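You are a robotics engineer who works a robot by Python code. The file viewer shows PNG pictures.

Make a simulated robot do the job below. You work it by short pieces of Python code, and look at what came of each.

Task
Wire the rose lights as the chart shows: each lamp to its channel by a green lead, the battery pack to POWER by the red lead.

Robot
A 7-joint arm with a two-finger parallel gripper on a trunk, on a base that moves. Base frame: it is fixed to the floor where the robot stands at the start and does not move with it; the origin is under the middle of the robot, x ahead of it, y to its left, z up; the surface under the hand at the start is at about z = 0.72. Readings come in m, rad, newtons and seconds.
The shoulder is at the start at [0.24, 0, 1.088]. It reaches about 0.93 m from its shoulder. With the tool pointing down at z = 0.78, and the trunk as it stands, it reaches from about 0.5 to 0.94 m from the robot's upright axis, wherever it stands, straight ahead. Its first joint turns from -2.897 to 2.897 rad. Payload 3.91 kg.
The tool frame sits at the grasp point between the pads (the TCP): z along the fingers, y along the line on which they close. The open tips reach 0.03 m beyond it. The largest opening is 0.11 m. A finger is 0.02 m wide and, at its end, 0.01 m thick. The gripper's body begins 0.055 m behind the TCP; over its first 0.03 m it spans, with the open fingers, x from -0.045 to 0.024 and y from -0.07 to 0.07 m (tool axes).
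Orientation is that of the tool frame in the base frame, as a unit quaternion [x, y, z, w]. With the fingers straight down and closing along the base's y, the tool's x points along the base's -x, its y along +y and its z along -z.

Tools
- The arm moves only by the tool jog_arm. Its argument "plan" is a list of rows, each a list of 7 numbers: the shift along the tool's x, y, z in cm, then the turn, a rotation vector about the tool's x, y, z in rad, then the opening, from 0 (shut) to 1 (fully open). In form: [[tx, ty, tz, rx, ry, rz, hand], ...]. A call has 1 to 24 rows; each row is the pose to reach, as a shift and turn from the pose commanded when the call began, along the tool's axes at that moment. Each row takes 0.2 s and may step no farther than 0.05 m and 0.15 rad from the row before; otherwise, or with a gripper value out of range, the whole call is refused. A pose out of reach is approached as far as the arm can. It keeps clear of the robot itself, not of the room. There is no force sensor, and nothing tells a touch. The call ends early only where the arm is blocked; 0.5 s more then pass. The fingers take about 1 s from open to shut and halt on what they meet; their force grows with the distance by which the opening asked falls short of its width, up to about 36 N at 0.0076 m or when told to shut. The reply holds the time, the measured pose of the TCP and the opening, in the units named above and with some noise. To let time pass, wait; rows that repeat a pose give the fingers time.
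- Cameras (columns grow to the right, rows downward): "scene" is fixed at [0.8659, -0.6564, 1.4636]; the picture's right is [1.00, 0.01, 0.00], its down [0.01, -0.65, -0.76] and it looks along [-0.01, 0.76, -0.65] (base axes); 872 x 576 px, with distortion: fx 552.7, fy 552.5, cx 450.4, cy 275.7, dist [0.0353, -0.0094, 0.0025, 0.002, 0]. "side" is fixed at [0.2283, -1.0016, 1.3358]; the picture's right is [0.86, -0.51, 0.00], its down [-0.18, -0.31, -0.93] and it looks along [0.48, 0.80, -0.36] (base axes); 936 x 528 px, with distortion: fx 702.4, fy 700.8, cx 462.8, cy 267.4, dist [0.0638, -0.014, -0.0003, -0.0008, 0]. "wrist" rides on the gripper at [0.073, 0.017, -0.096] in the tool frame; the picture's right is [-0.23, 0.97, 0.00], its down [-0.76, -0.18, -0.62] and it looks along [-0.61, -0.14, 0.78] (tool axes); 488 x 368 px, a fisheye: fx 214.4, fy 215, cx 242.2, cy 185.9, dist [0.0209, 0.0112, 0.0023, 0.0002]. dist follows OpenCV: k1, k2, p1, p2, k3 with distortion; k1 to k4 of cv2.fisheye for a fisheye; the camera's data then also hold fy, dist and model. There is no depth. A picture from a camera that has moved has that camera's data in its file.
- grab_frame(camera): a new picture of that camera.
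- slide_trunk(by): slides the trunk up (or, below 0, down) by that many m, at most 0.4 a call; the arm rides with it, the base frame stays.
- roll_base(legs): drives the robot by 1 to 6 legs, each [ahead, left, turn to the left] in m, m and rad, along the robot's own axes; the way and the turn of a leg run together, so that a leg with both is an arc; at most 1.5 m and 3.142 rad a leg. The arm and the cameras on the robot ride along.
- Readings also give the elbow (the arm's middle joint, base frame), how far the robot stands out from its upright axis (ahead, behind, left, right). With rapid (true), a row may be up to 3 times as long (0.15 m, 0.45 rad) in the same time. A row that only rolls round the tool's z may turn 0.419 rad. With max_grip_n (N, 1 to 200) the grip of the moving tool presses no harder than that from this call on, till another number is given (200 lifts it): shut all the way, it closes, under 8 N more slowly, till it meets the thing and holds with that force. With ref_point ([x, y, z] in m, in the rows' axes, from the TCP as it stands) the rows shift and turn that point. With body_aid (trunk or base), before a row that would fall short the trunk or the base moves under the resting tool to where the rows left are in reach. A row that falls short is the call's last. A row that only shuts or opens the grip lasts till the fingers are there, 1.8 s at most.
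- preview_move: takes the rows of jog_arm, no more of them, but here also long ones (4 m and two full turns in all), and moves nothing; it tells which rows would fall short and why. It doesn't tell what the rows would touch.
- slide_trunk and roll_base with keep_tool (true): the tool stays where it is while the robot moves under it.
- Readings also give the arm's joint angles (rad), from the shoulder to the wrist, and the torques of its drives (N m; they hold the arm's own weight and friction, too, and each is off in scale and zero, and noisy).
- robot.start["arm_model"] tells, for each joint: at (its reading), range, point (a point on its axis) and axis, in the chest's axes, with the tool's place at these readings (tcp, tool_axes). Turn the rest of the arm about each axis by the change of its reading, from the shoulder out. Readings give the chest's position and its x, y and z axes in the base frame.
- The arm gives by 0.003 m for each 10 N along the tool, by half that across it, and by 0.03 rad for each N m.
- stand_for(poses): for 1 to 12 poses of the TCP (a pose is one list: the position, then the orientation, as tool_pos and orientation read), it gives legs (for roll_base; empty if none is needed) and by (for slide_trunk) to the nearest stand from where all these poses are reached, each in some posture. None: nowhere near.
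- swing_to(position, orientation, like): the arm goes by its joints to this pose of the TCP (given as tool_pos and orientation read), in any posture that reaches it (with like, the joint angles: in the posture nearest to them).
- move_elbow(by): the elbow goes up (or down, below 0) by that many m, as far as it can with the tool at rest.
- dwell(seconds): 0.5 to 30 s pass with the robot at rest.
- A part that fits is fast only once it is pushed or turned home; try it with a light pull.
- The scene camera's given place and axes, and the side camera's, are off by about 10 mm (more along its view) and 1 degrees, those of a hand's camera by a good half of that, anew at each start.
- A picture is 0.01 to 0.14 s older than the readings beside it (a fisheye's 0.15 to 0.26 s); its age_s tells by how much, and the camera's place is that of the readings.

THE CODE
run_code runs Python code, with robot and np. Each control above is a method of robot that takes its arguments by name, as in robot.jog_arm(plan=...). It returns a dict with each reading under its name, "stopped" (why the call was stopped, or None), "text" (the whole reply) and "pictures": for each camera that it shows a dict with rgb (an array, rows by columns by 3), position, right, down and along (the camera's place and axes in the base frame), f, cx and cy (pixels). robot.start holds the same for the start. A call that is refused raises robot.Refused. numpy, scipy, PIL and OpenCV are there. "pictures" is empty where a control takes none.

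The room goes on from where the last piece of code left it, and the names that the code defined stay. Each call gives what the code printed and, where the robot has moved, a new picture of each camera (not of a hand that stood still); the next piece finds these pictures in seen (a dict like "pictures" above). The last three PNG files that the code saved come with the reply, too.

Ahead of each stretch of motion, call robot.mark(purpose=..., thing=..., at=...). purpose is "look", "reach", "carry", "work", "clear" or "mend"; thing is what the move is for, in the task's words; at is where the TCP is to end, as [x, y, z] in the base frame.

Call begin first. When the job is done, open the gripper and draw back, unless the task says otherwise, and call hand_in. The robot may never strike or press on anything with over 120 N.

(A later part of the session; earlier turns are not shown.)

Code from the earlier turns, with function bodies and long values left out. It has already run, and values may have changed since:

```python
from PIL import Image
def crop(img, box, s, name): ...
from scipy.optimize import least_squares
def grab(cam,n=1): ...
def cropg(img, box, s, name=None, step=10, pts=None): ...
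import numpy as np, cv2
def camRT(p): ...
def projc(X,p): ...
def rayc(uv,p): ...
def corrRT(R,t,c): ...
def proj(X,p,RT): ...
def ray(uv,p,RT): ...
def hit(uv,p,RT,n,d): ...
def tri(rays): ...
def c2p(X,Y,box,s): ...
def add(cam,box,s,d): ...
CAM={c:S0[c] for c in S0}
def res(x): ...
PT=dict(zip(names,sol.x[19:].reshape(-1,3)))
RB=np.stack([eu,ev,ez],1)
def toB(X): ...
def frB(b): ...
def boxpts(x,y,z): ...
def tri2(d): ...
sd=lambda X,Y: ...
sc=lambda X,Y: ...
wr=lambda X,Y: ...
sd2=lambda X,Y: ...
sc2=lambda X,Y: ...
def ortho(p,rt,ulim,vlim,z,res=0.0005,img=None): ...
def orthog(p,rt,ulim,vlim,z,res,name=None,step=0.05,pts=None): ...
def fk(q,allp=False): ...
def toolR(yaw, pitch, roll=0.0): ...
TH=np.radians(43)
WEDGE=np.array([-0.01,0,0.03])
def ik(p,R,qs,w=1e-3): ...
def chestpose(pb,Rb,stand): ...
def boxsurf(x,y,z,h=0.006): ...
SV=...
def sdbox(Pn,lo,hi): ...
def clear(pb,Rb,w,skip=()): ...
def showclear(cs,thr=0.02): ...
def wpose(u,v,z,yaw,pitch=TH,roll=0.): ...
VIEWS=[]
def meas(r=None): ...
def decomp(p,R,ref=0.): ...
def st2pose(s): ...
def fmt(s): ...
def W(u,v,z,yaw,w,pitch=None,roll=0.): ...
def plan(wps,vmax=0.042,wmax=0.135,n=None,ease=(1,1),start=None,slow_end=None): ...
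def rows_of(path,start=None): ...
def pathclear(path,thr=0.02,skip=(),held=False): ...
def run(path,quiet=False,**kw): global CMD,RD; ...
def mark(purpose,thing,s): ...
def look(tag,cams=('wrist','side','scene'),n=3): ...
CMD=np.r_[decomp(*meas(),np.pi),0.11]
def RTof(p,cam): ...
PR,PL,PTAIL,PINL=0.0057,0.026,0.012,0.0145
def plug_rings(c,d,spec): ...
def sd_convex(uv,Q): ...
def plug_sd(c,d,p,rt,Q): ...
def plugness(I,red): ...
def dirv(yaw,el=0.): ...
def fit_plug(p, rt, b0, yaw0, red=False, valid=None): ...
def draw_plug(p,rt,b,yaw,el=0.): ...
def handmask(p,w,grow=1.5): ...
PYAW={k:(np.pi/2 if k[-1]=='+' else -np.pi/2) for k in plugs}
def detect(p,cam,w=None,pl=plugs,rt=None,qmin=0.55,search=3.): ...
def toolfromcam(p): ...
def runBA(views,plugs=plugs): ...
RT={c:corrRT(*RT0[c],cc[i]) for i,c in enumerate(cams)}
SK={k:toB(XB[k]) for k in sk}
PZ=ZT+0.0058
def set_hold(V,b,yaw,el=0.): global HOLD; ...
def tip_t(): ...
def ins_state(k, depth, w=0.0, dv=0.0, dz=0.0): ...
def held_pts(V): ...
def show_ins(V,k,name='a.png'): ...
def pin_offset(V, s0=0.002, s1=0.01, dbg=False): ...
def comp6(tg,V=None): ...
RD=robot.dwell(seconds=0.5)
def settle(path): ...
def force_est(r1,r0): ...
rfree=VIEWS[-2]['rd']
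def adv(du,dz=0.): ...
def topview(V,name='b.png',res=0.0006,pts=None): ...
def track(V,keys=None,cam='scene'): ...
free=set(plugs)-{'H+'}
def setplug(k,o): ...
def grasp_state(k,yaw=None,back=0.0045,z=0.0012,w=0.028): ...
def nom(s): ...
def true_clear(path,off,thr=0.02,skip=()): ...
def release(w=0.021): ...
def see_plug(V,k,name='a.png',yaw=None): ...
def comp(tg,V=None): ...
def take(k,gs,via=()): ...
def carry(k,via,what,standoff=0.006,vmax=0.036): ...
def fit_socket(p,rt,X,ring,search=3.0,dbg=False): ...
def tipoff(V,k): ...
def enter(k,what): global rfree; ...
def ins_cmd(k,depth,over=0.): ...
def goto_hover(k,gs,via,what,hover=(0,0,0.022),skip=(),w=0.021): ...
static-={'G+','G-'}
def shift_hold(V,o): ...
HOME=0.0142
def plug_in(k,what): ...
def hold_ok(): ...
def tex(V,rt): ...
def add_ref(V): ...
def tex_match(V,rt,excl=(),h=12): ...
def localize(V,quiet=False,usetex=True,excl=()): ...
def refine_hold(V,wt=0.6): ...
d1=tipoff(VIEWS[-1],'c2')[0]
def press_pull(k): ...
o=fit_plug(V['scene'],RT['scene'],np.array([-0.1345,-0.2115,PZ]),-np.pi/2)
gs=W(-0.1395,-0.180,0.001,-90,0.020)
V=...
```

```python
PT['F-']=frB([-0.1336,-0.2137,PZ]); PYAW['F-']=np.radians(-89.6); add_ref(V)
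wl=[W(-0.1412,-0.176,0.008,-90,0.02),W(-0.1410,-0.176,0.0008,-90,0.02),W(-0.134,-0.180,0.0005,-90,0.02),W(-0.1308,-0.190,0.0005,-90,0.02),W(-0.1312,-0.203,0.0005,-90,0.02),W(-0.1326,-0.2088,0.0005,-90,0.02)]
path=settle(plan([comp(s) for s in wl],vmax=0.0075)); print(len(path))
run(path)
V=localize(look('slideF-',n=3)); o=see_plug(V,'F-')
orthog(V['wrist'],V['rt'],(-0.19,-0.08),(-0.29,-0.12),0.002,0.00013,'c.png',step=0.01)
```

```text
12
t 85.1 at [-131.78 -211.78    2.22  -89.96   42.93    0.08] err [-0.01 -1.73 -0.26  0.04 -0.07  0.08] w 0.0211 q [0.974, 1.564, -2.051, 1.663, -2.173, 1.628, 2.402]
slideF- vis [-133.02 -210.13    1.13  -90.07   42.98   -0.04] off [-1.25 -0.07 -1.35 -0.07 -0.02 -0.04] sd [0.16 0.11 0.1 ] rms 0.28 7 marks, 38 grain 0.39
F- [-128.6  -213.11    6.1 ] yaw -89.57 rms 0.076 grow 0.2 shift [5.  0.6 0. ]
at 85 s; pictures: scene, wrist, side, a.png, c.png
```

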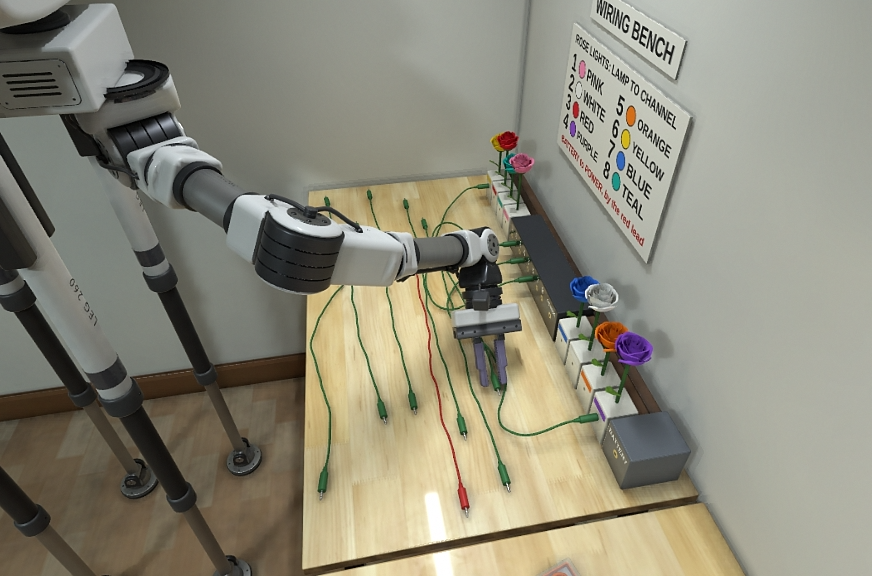

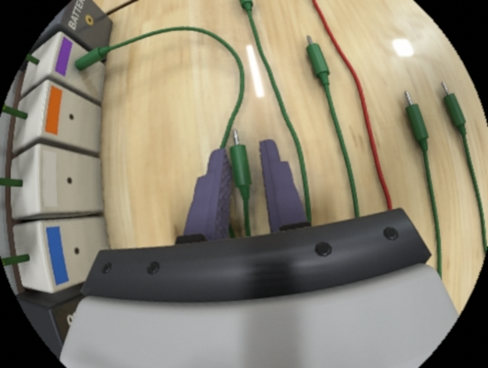

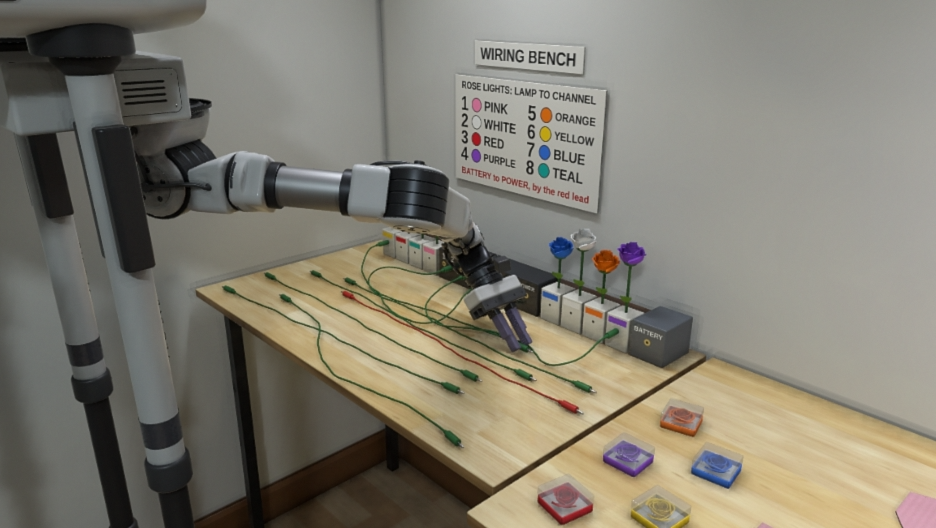

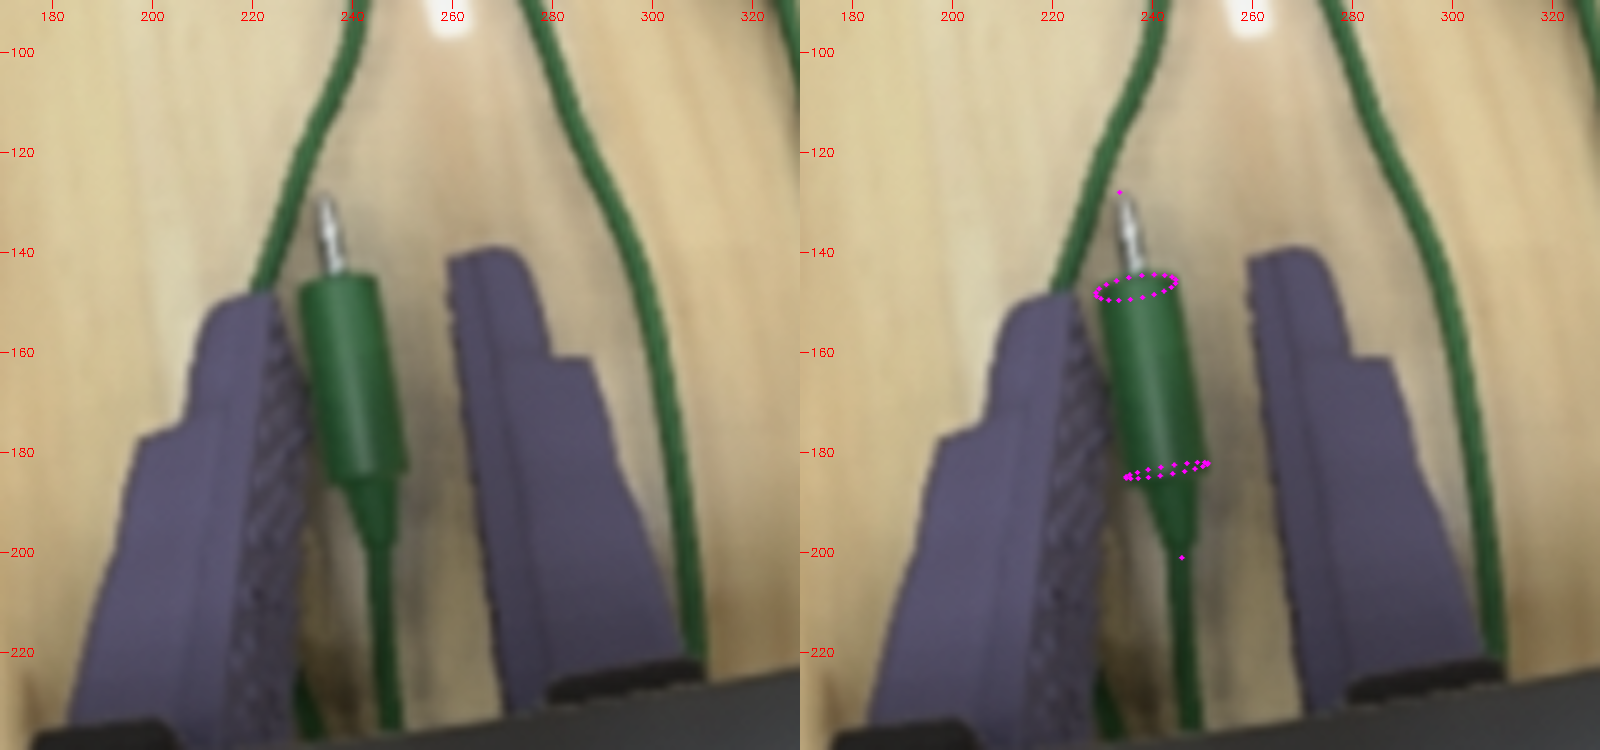

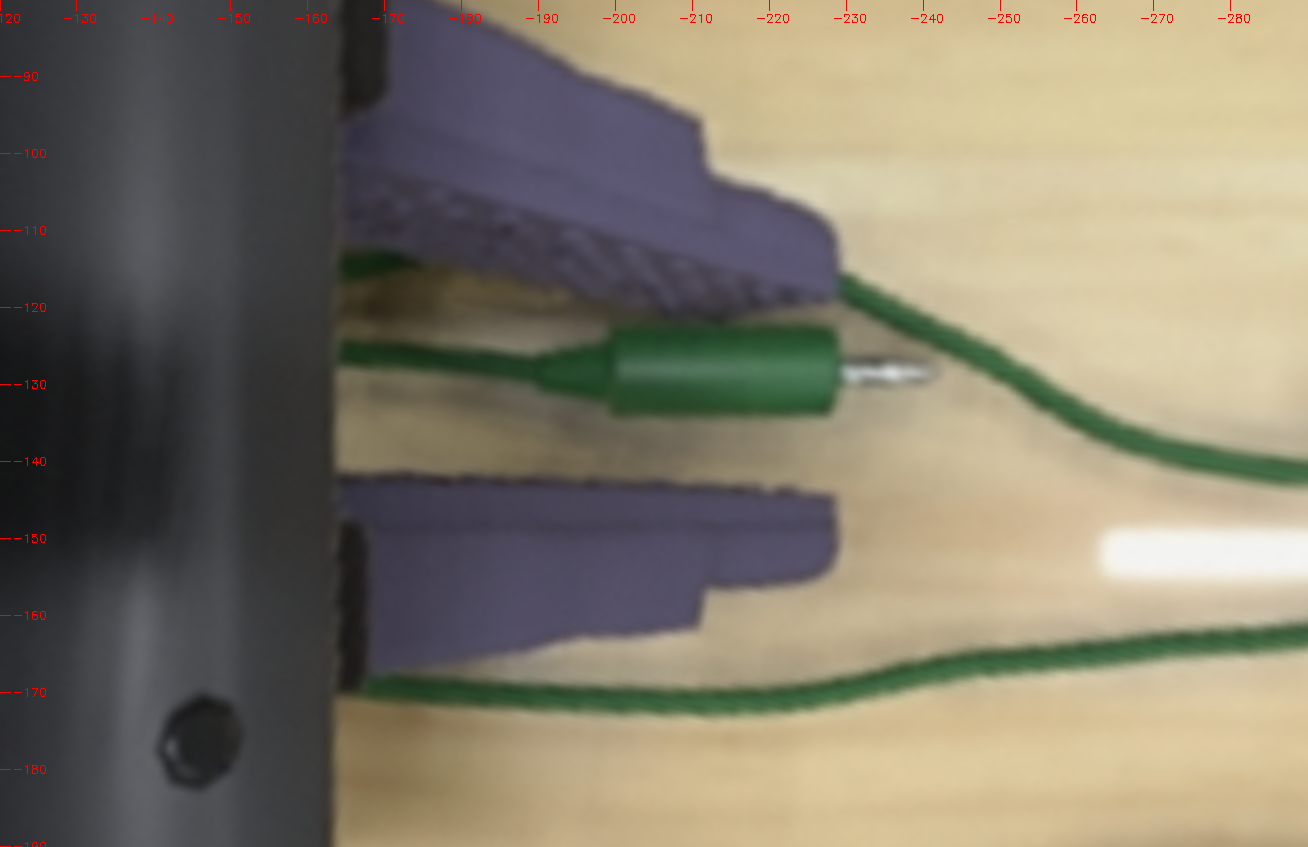

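```python
def close_on(k):
    s=CMD.copy(); s[6]=0; static.discard(k); free.discard(k); run([s]); return measure_hold(k)
def measure_hold(k):
    V=localize(look('held'+k,n=3))
    M=V['st']; b=np.array([M[0]+0.004*np.cos(M[3]),M[1]+0.004*np.sin(M[3]),PZ]); PT[k]=frB(b)
    o=see_plug(V,k,None,yaw=M[3]); set_hold(V,o[0],o[1]); refine_hold(V); HOLD['key']=k
    p=V['wrist']; a=cropg(p['rgb'],(190,100,310,230),6,None,step=20); b=cropg(p['rgb'],(190,100,310,230),6,None,step=20,pts=proj(held_pts(V),p,V['rt']))
    Image.fromarray(np.hstack([a,b])).save('c.png'); return V
def take(k,gs,via=()):
    path=list(plan([comp(v) for v in via]+[comp(gs)],vmax=0.014)); s=path[-1].copy(); s[6]=0
    static.discard(k); free.discard(k); run(path+[s]); return measure_hold(k)
V=close_on('F-'); hold_ok()
V=carry('white',[W(-0.128,-0.21,0.025,-84,0),W(-0.095,-0.215,0.048,-42,0),W(-0.058,-0.222,0.04,-5,0)],'green lead plug to the white lamp',vmax=0.03)
```

```text
t 85.9 at [-131.85 -211.67    2.42  -89.96   42.93    0.08] err [-0.09 -1.61 -0.06  0.04 -0.07  0.08] w 0.0107 q [0.974, 1.564, -2.051, 1.663, -2.173, 1.628, 2.402]
heldF- vis [-133.08 -210.06    1.29  -90.08   43.     -0.04] off [-1.31 -0.   -1.19 -0.08  0.   -0.04] sd [0.15 0.11 0.11] rms 0.28 7 marks, 37 grain 0.37
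F- [-133.62 -212.65    6.1 ] yaw -91.43 rms 0.066 grow 0.9 shift [-0.5  1.4  0. ]
hold: centre from wedge [ 2.59 -0.55  4.81] yaw -1.35 el -0.01
pin offset 0.36 0.07 pin mid lateral -0.78 yaw -0.73
16 {'fing-table': 2.1}
t 89.4 at [ -33.74 -222.05   36.46    0.76   43.08    0.1 ] err [0.06 0.27 1.07 0.03 0.07 0.1 ] w 0.01 q [1.204, 1.798, -2.231, 1.67, -2.236, 0.274, 1.086]
prewhite vis [ -36.68 -221.88   35.1     0.81   42.97    0.01] off [-2.87  0.44 -0.29  0.08 -0.04  0.01] sd [0.11 0.1  0.14] rms 0.2 8 marks, 42 grain 0.36
tip - socket (mm) [-6.57  0.78  0.09]
pin [0.001  0.0856]
at 90 s; pictures: scene, wrist, side, c.png, a.png, b.png
```

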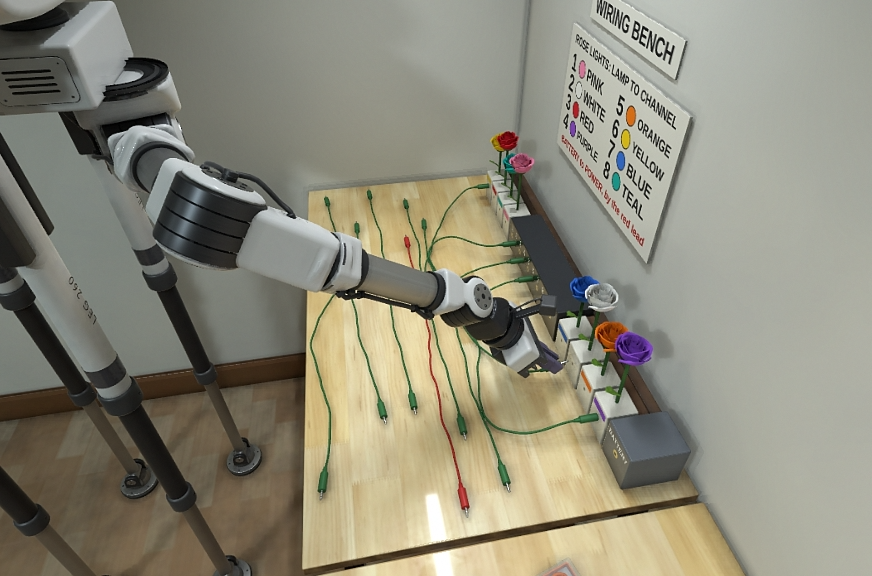

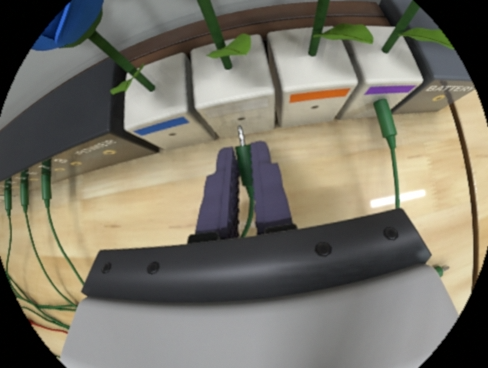

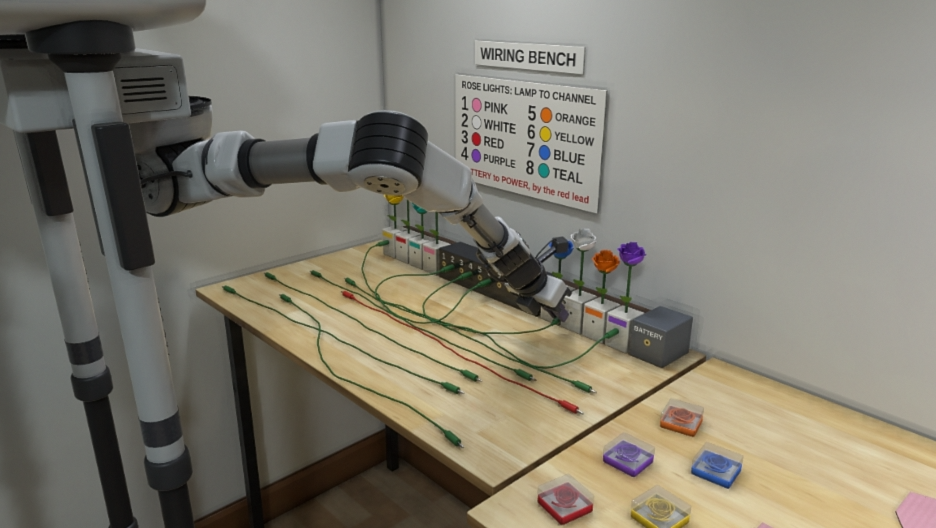

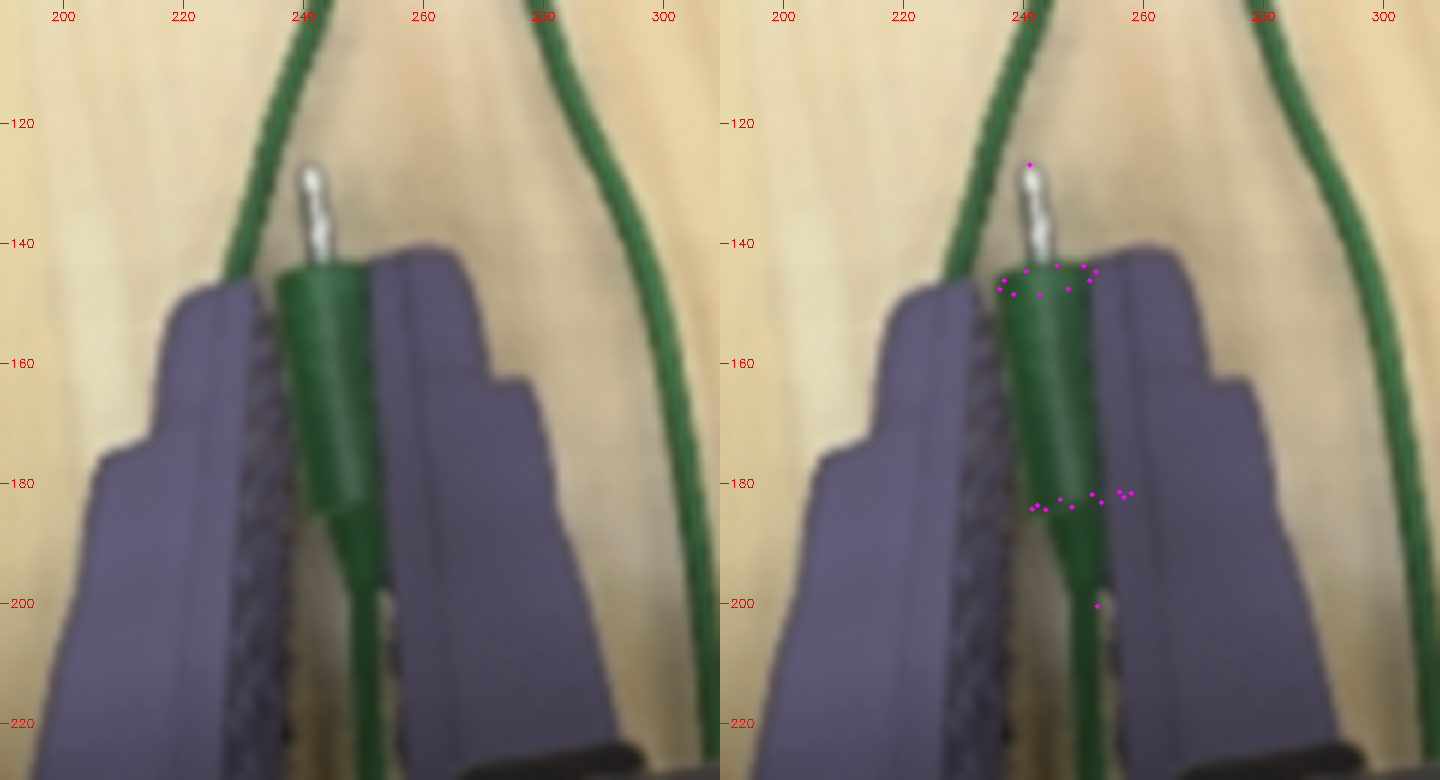

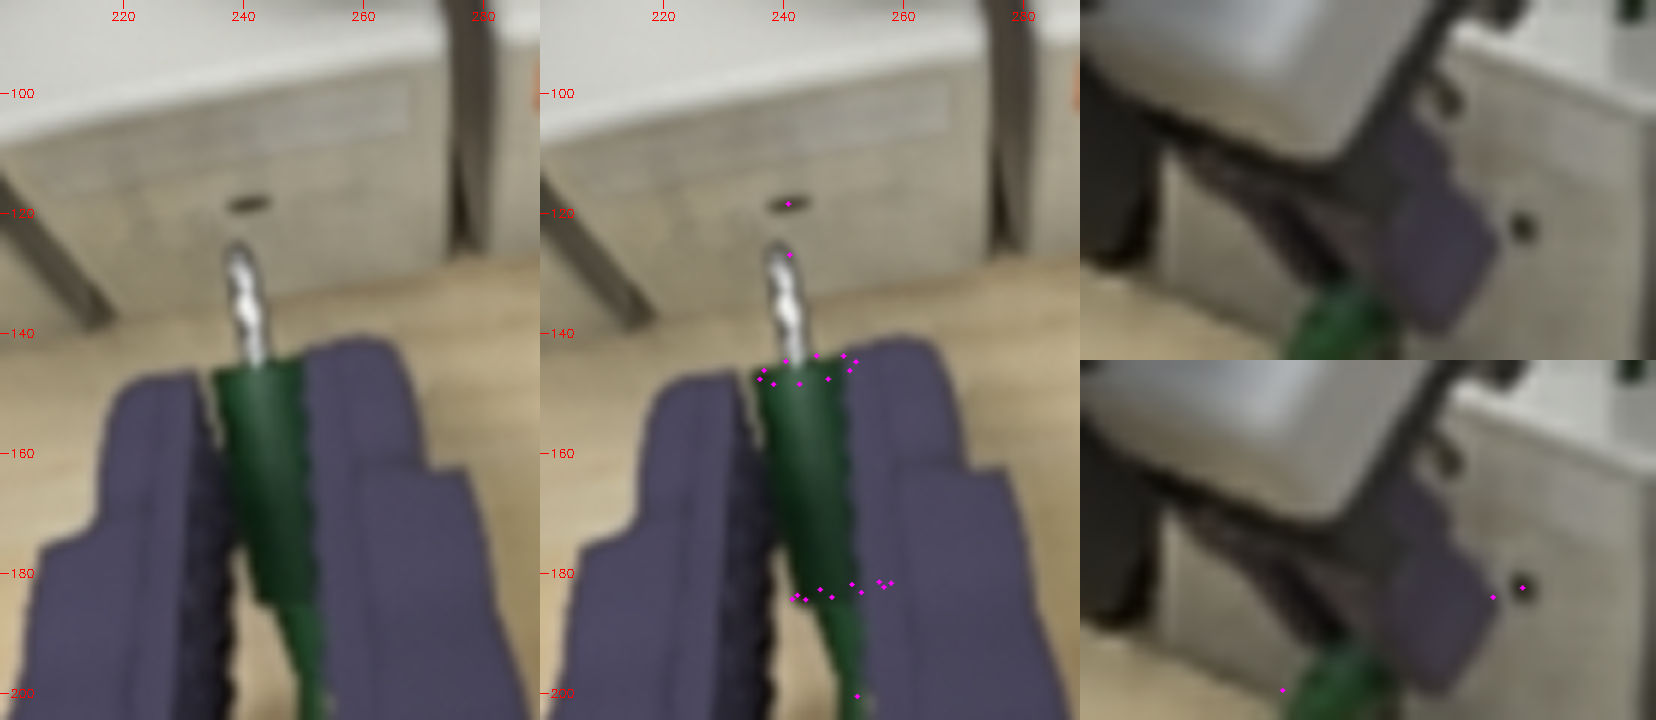

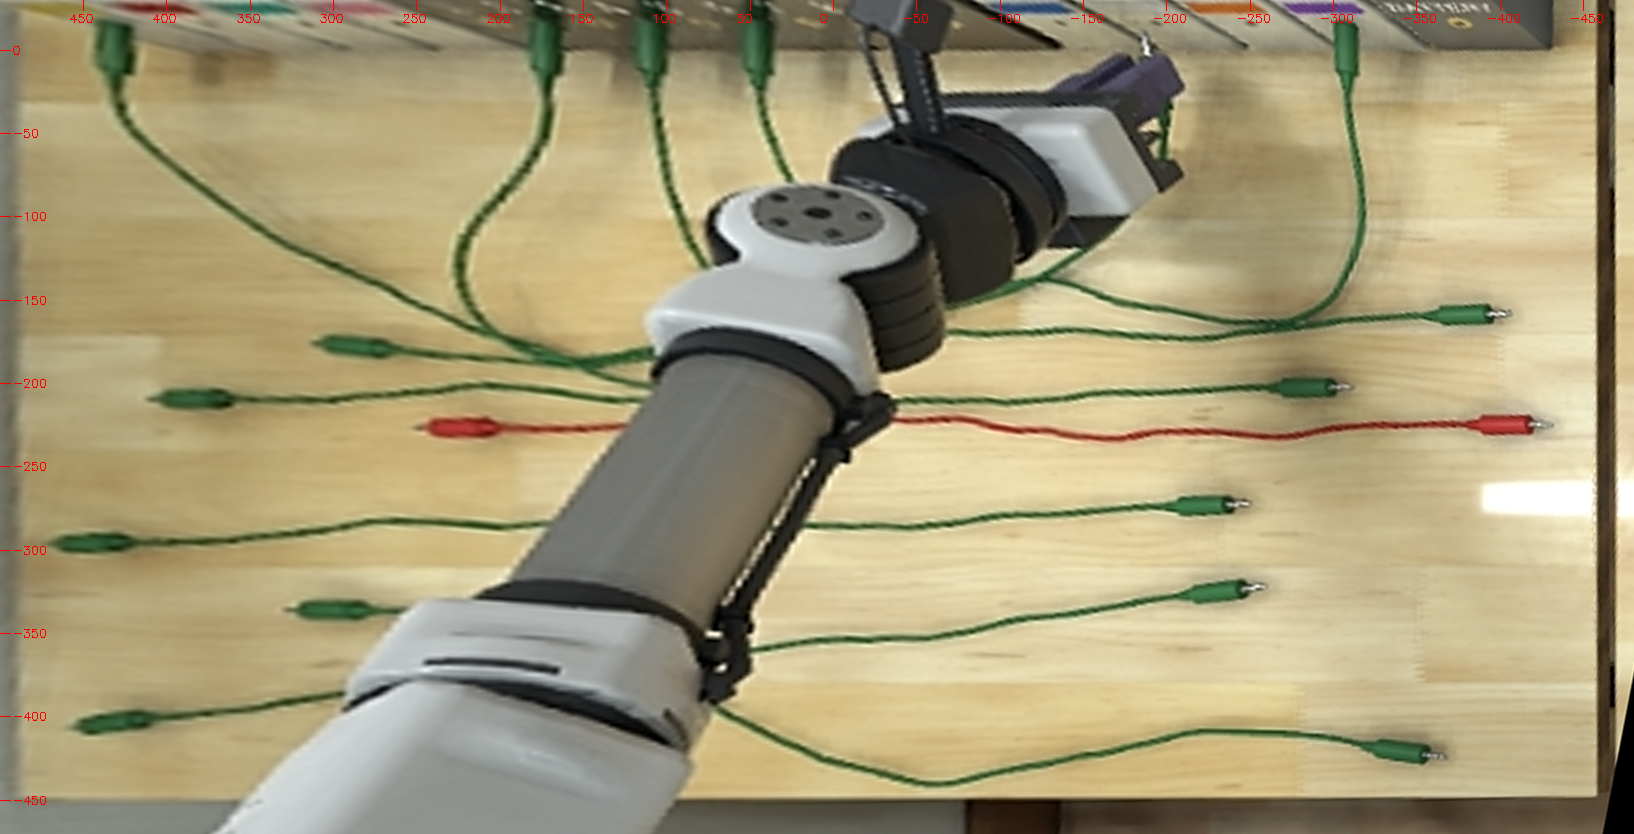

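```python
V=VIEWS[-1]; V['scene']=grab('scene',6); V['side']=grab('side',6); V['wrist']=grab('wrist',6)
def hold_pts(V,H):
    c=V['t']+V['R']@H['c']; d=V['R']@H['d']
    return np.vstack([plug_rings(c,d,[(PL/2,PR),(-PL/2,PR)])[::2],c+d*(PL/2+PINL),c-d*(PL/2+PTAIL)])
def show3(V,H,name='a.png'):
    X=hold_pts(V,H); cols=[]
    for cam,rt,hw,hh,s in (('wrist',V['rt'],22,45,7),('scene',RT['scene'],24,17,18),('side',RT['side'],24,17,18)):
        c=np.round(proj(X[:-2].mean(0),V[cam],rt)[0]).astype(int); bx=(c[0]-hw,c[1]-hh,c[0]+hw,c[1]+hh)
        a=cropg(V[cam]['rgb'],bx,s,None,step=10); b=cropg(V[cam]['rgb'],bx,s,None,step=0,pts=proj(X,V[cam],rt)); im=np.vstack([a,b])
        cols.append(np.pad(im,((0,1260-im.shape[0]),(0,0),(0,0))))
    Image.fromarray(np.hstack(cols)).save(name)
show3(V,HOLD)
```

```text
at 90 s; pictures: none, as the robot has not moved
```

View /workdir/runs/start0/a.png

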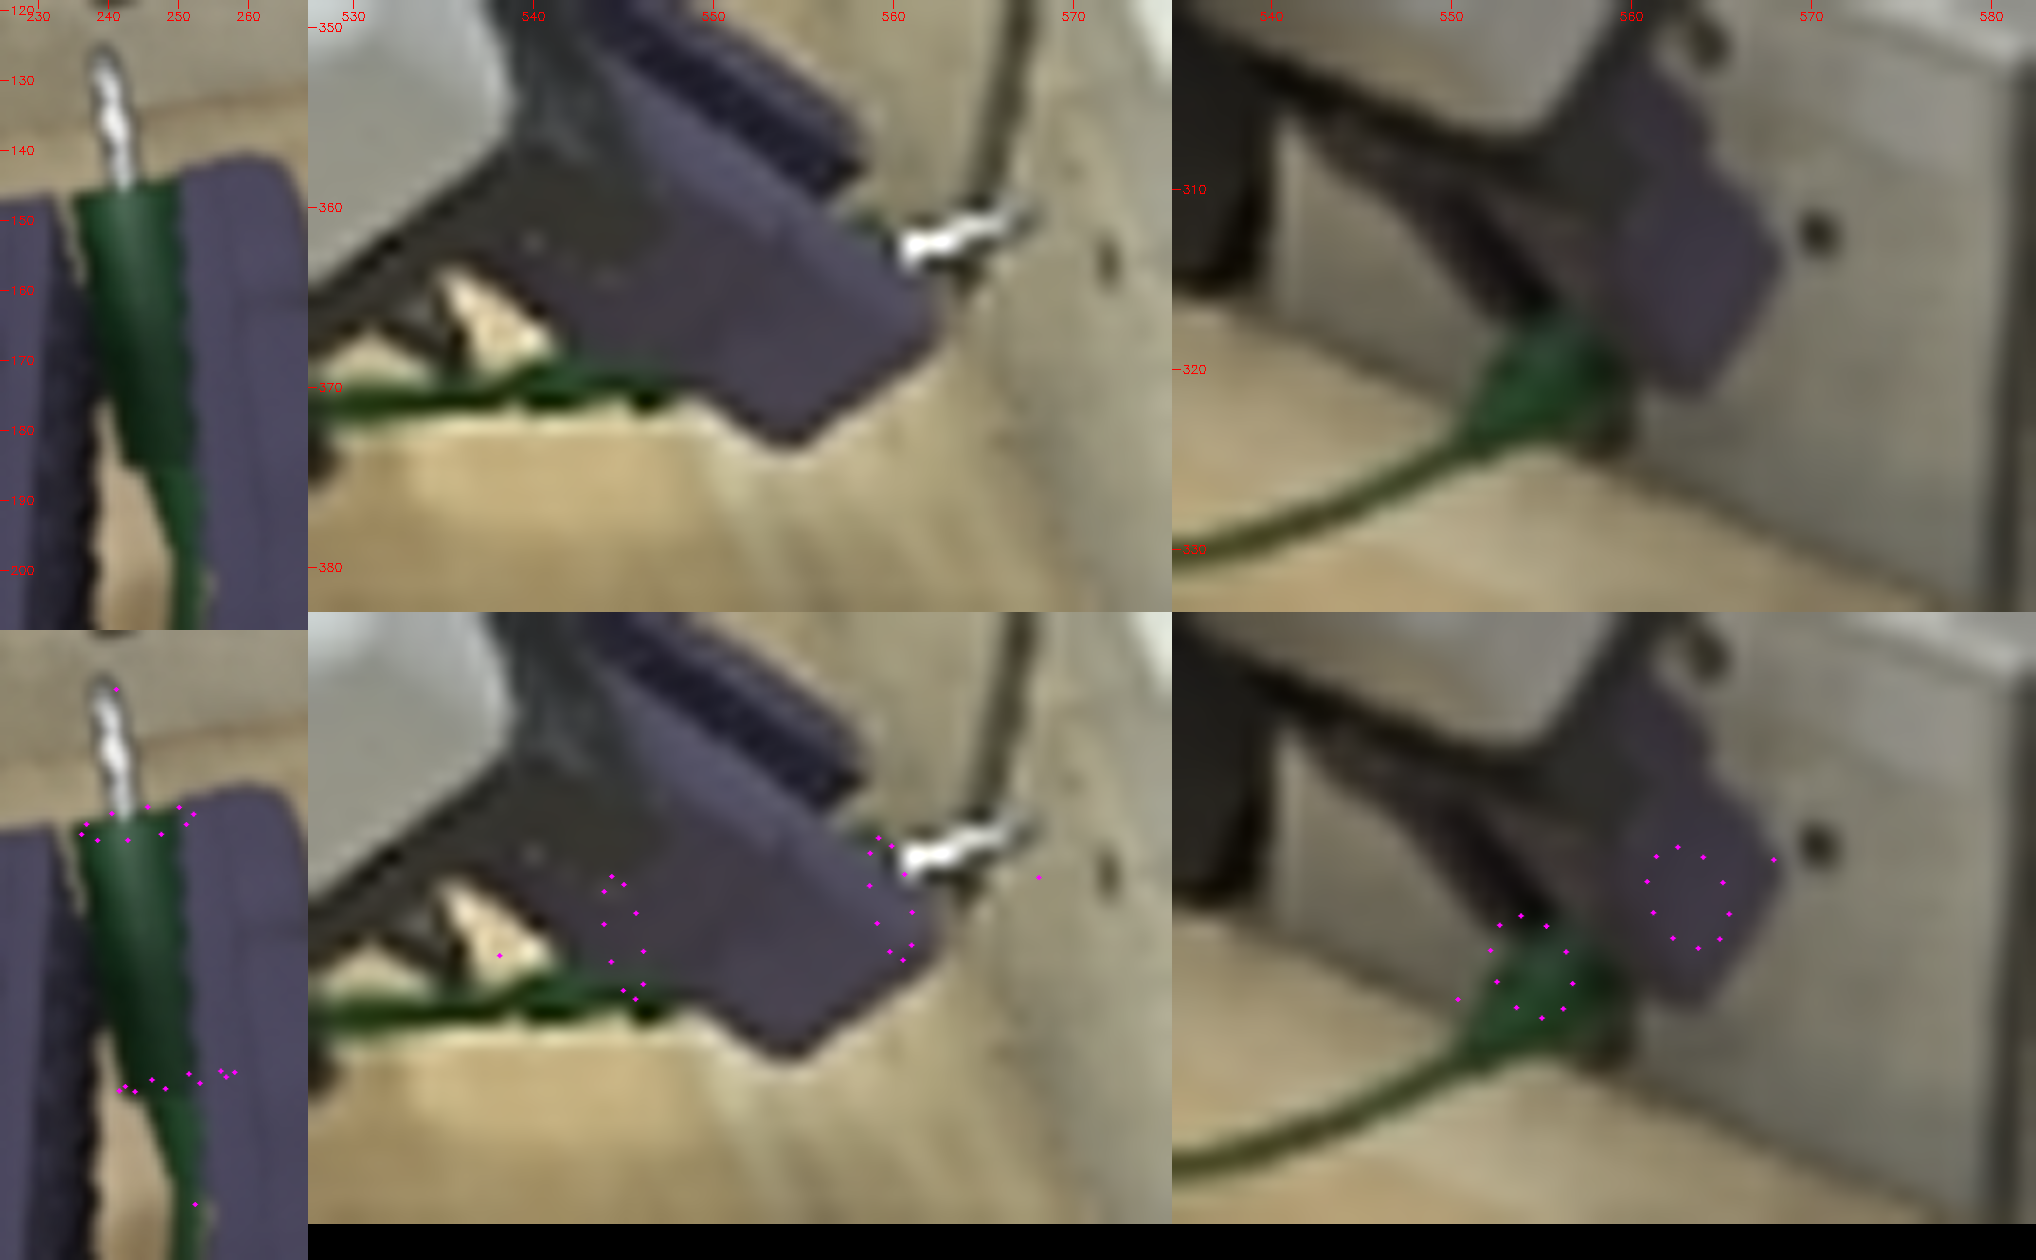

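```python
def fit_hold(V,ob):
    R=RB.T@V['R']; t=toB(V['t']); c0=t+R@HOLD['c']; d0=R@HOLD['d']
    def mk(x): return c0+x[:3]*1e-3,np.array([np.cos(x[3])*np.cos(x[4]),np.sin(x[3])*np.cos(x[4]),np.sin(x[4])])
    def f(x):
        c,d=mk(x); r=[]
        for cam,s,uv in ob: r+=list((proj(frB(c+d*s),V[cam],V['rt'] if cam=='wrist' else RT[cam])[0]-uv)/(0.4 if cam=='wrist' else 0.35))
        return np.r_[r,x[:3]/2.5]
    s=least_squares(f,np.r_[0,0,0,np.arctan2(d0[1],d0[0]),np.arcsin(d0[2])]); c,d=mk(s.x)
    print('shift',s.x[:3].round(2),'yaw,el',np.degrees(s.x[3:]).round(1),'res',(s.fun[:-3]*0.38).round(1))
    return {'c':R.T@(c-t),'d':R.T@d}
TIP=PL/2+PINL-0.0003
H2=fit_hold(V,[('scene',TIP,(567.6,360.2)),('scene',-0.0245,(538.5,370.8)),('side',-0.0245,(550.8,323.6)),('wrist',TIP,(239.1,124.5)),('wrist',0.0132,(242.4,145.5)),('wrist',-0.0135,(249,184.5))])
print('centre from wedge',np.round(toolR(0,TH)@(H2['c']-WEDGE)*1e3,2),'before',np.round(toolR(0,TH)@(HOLD['c']-WEDGE)*1e3,2))
def show3(V,H,name='a.png'):
    X=hold_pts(V,H); cols=[]
    for cam,rt,hw,hh,s in (('wrist',V['rt'],24,50,5),('scene',RT['scene'],24,17,14),('side',RT['side'],24,17,14)):
        c=np.round(proj(X[:-2].mean(0),V[cam],rt)[0]).astype(int); bx=(c[0]-hw,c[1]-hh,c[0]+hw,c[1]+hh)
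        a=cropg(V[cam]['rgb'],bx,s,None,step=10); b=cropg(V[cam]['rgb'],bx,s,None,step=0,pts=proj(X,V[cam],rt)); im=np.vstack([a,b])
        cols.append(np.pad(im,((0,1000-im.shape[0]),(0,0),(0,0))))
    Image.fromarray(np.hstack(cols)).save(name)
show3(V,H2)
for th in (30,33,35,37,39,41): print(th,[showclear([clear(*wpose(u,SV['white'],0.033,0,np.radians(th)),0.012)],0.03) for u in (-0.027,-0.0155)])
```

```text
shift [-0.11  0.6   0.26] yaw,el [-0.4 17.3] res [ 0.2 -0.4 -0.1 -1.  -0.4  0.4 -0.   0.7  0.3  0.1  0.3 -0.8]
centre from wedge [2.49 0.07 5.07] before [ 2.59 -0.53  4.81]
30 [{'body-rose': np.float64(0.3), 'fing-row': np.float64(9.7)}, {'body-rose': np.float64(-9.5), 'fing-row': np.float64(-1.8), 'fing-rose': np.float64(20.6)}]
33 [{'body-rose': np.float64(8.8), 'fing-row': np.float64(10.2)}, {'body-rose': np.float64(-1.9), 'fing-row': np.float64(-1.3), 'fing-rose': np.float64(22.9)}]
35 [{'body-rose': np.float64(14.6), 'fing-row': np.float64(10.6)}, {'body-rose': np.float64(3.6), 'fing-row': np.float64(-0.9), 'fing-rose': np.float64(24.3)}]
37 [{'body-rose': np.float64(20.4), 'fing-row': np.float64(11.0)}, {'body-rose': np.float64(9.0), 'fing-row': np.float64(-0.5), 'fing-rose': np.float64(25.6)}]
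39 [{'body-rose': np.float64(25.7), 'fing-row': np.float64(11.5)}, {'body-rose': np.float64(14.3), 'fing-row': np.float64(-0.0), 'fing-rose': np.float64(27.0)}]
41 [{'fing-row': np.float64(11.9)}, {'body-rose': np.float64(19.5), 'fing-row': np.float64(0.4), 'fing-rose': np.float64(28.2)}]
at 90 s; pictures: a.png
```

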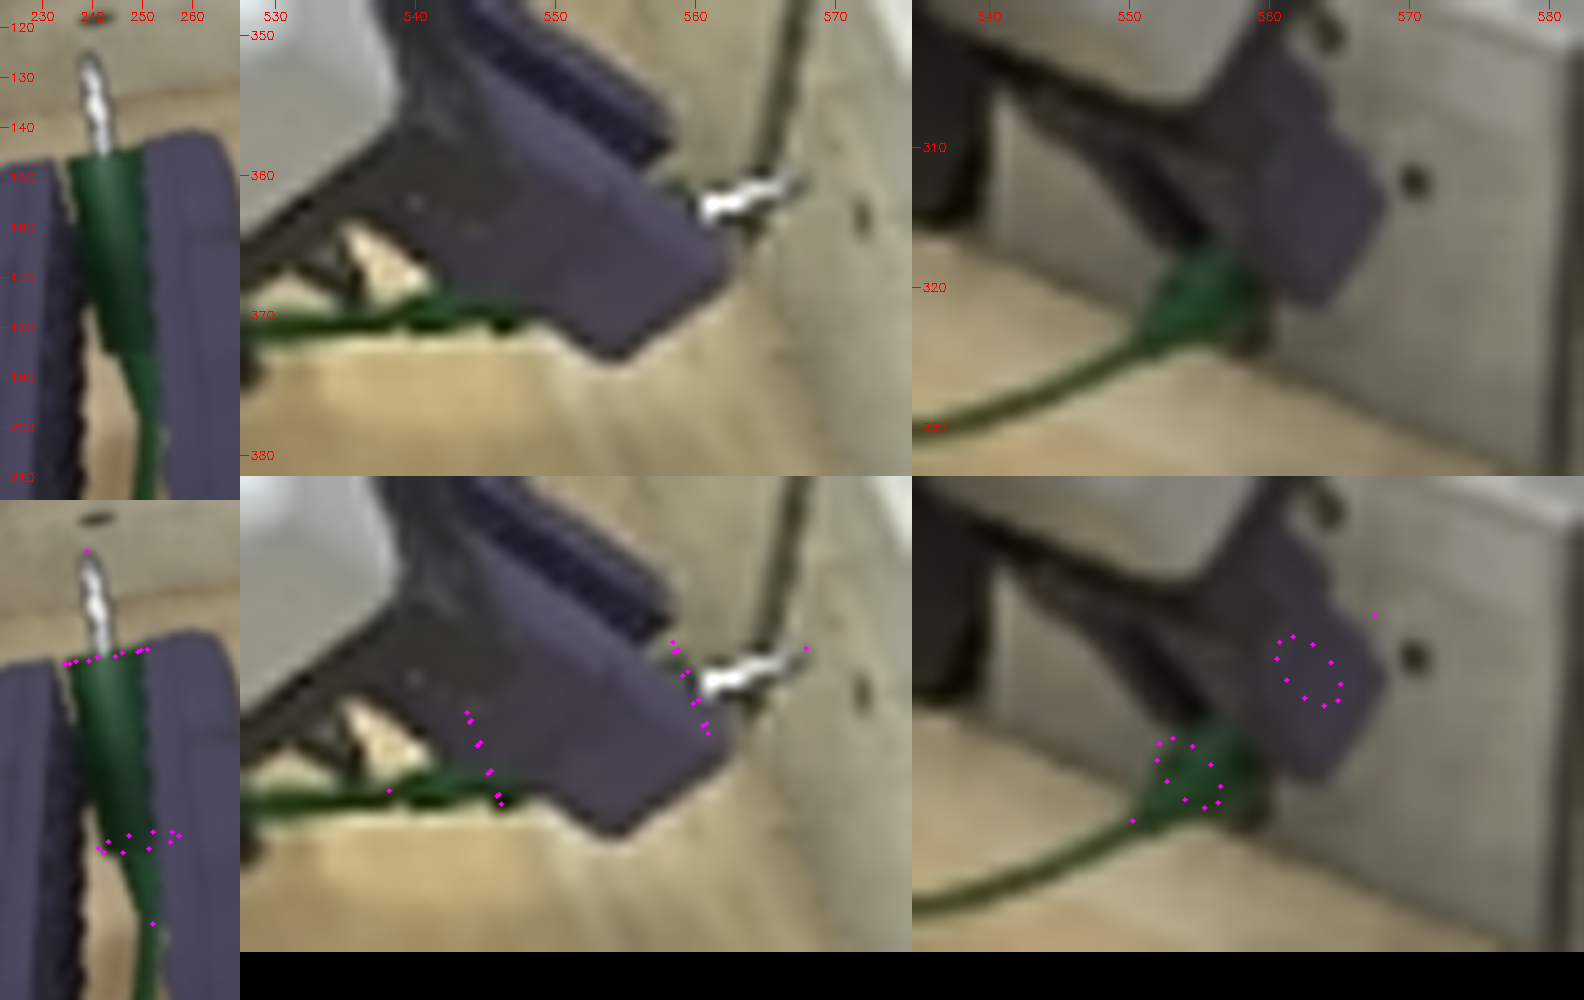

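```python
HOLD0=dict(HOLD); HOLD.update(H2)
def tip_state(k,depth,pitch,dz=0.,yaw=0.4):
    R=toolR(np.radians(yaw),np.radians(pitch)); p=SK[k]+[depth,0,dz]-R@tip_t()
    return np.r_[p+R@WEDGE,np.radians(yaw),np.radians(pitch),0,0]
tg=tip_state('white',-0.003,34.5,dz=-0.0002); print(fmt(tg))
mark('mend','green lead plug, tipped in the fingers, to the white lamp',tg)
path=settle(plan([comp6(tg)],n=4)); print(true_clear(path,V['off'],0.03)); run(path)
V=localize(look('prewhite2',n=6)); print('tip',tipoff(V,'white')*1e3); show3(V,HOLD)
```

```text
[ -33.39 -222.86   30.72    0.4    34.5     0.  ]
{'body-rose': 19.3, 'fing-row': 16.8}
t 91.1 at [ -29.9  -222.39   31.89    0.6    35.03    0.16] err [0.62 0.91 0.89 0.27 0.49 0.17] w 0.01 q [1.059, 1.895, -2.363, 1.578, -1.599, 0.253, 0.627]
  drop c8 [-2.4  0.6]
prewhite2 vis [ -33.09 -223.41   30.54    0.62   34.71    0.16] off [-2.57 -0.11 -0.47  0.3   0.18  0.17] sd [0.1  0.09 0.13] rms 0.2 6 marks, 43 grain 0.36
tip [-2.727  -0.4573 -0.2657]
at 91 s; pictures: scene, wrist, side, a.png
```

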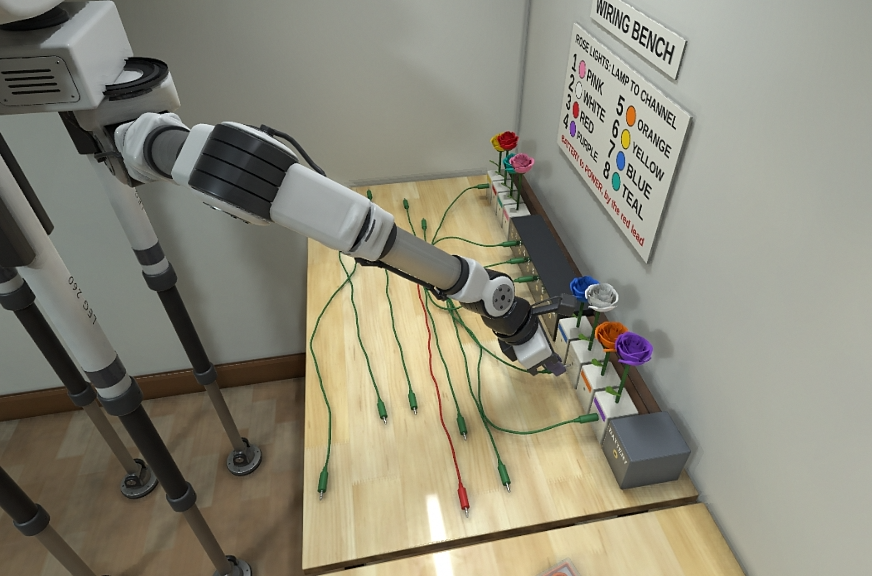

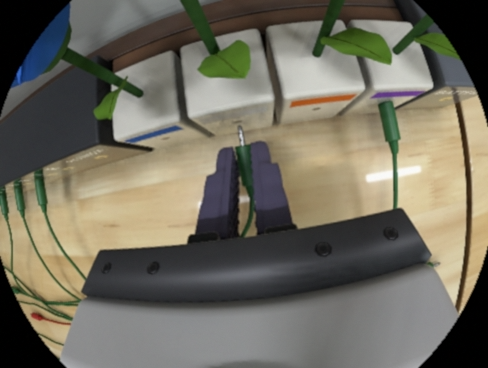

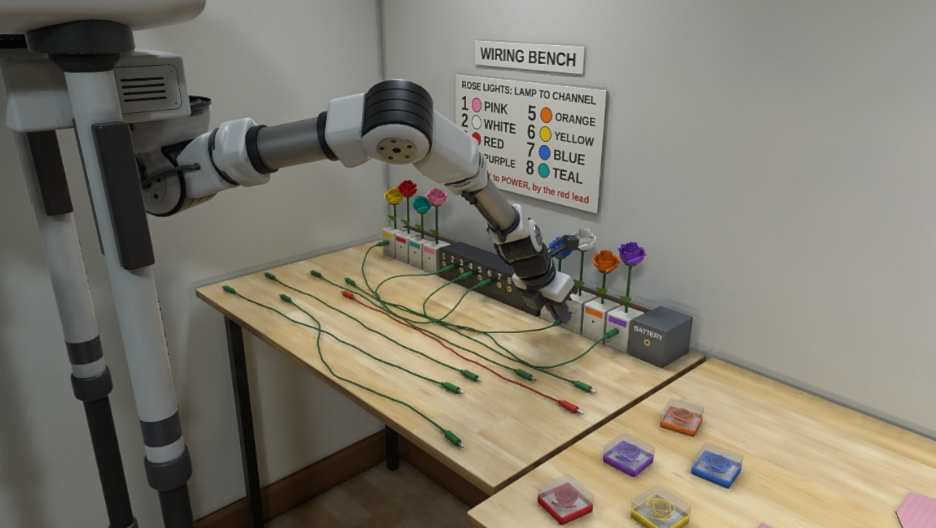

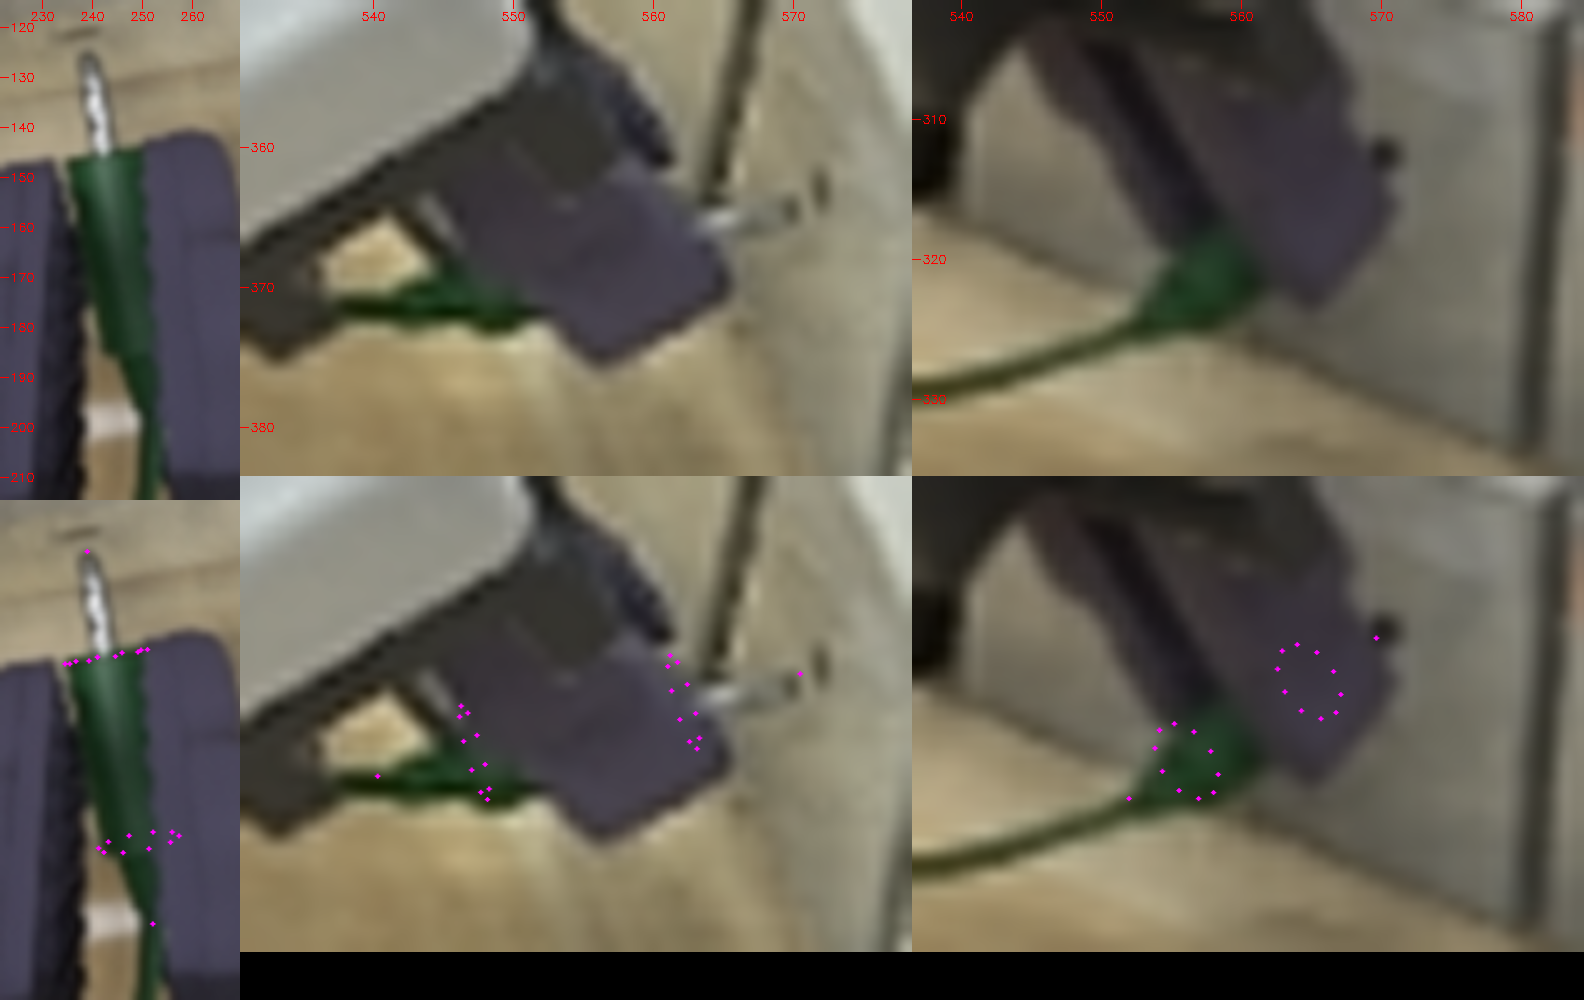

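```python
byt={Vx['tag']:Vx for Vx in VIEWS}
ims=[]
for Vx,k,tip in ((byt['prepurple'],'purple',SK['purple']+np.array([-5.94,-0.18,-0.21])*1e-3),(byt['prec6'],'c6',SK['c6']+np.array([-7.02,-1.06,-0.15])*1e-3),(V,'white',SK['white']+tipoff(V,'white'))):
    d=np.array([1,0,0.]) if k!='white' else RB.T@V['R']@HOLD['d']
    X=frB(np.array([SK[k],tip,tip-d*0.005,tip-d*0.01]+[toB(Vx['t']+Vx['R']@np.array([x,0.0155,0.03])) for x in(-0.01,0.01)])); uv=proj(X,CAM['scene'],RT['scene']); c=np.round(uv[1]).astype(int); bx=(c[0]-17,c[1]-9,c[0]+6,c[1]+14)
    ims.append(np.vstack([cropg(Vx['scene']['rgbf'],bx,22,None,step=5),cropg(Vx['scene']['rgbf'],bx,22,None,step=0,pts=uv)]))
Image.fromarray(np.hstack(ims)).save('a.png')
print(proj(frB(SK['white']+[0,0,0.001]),CAM['scene'],RT['scene'])-proj(frB(SK['white']),CAM['scene'],RT['scene']))
```

```text
[[ 0.0824 -0.3965]]
at 91 s; pictures: a.png
```

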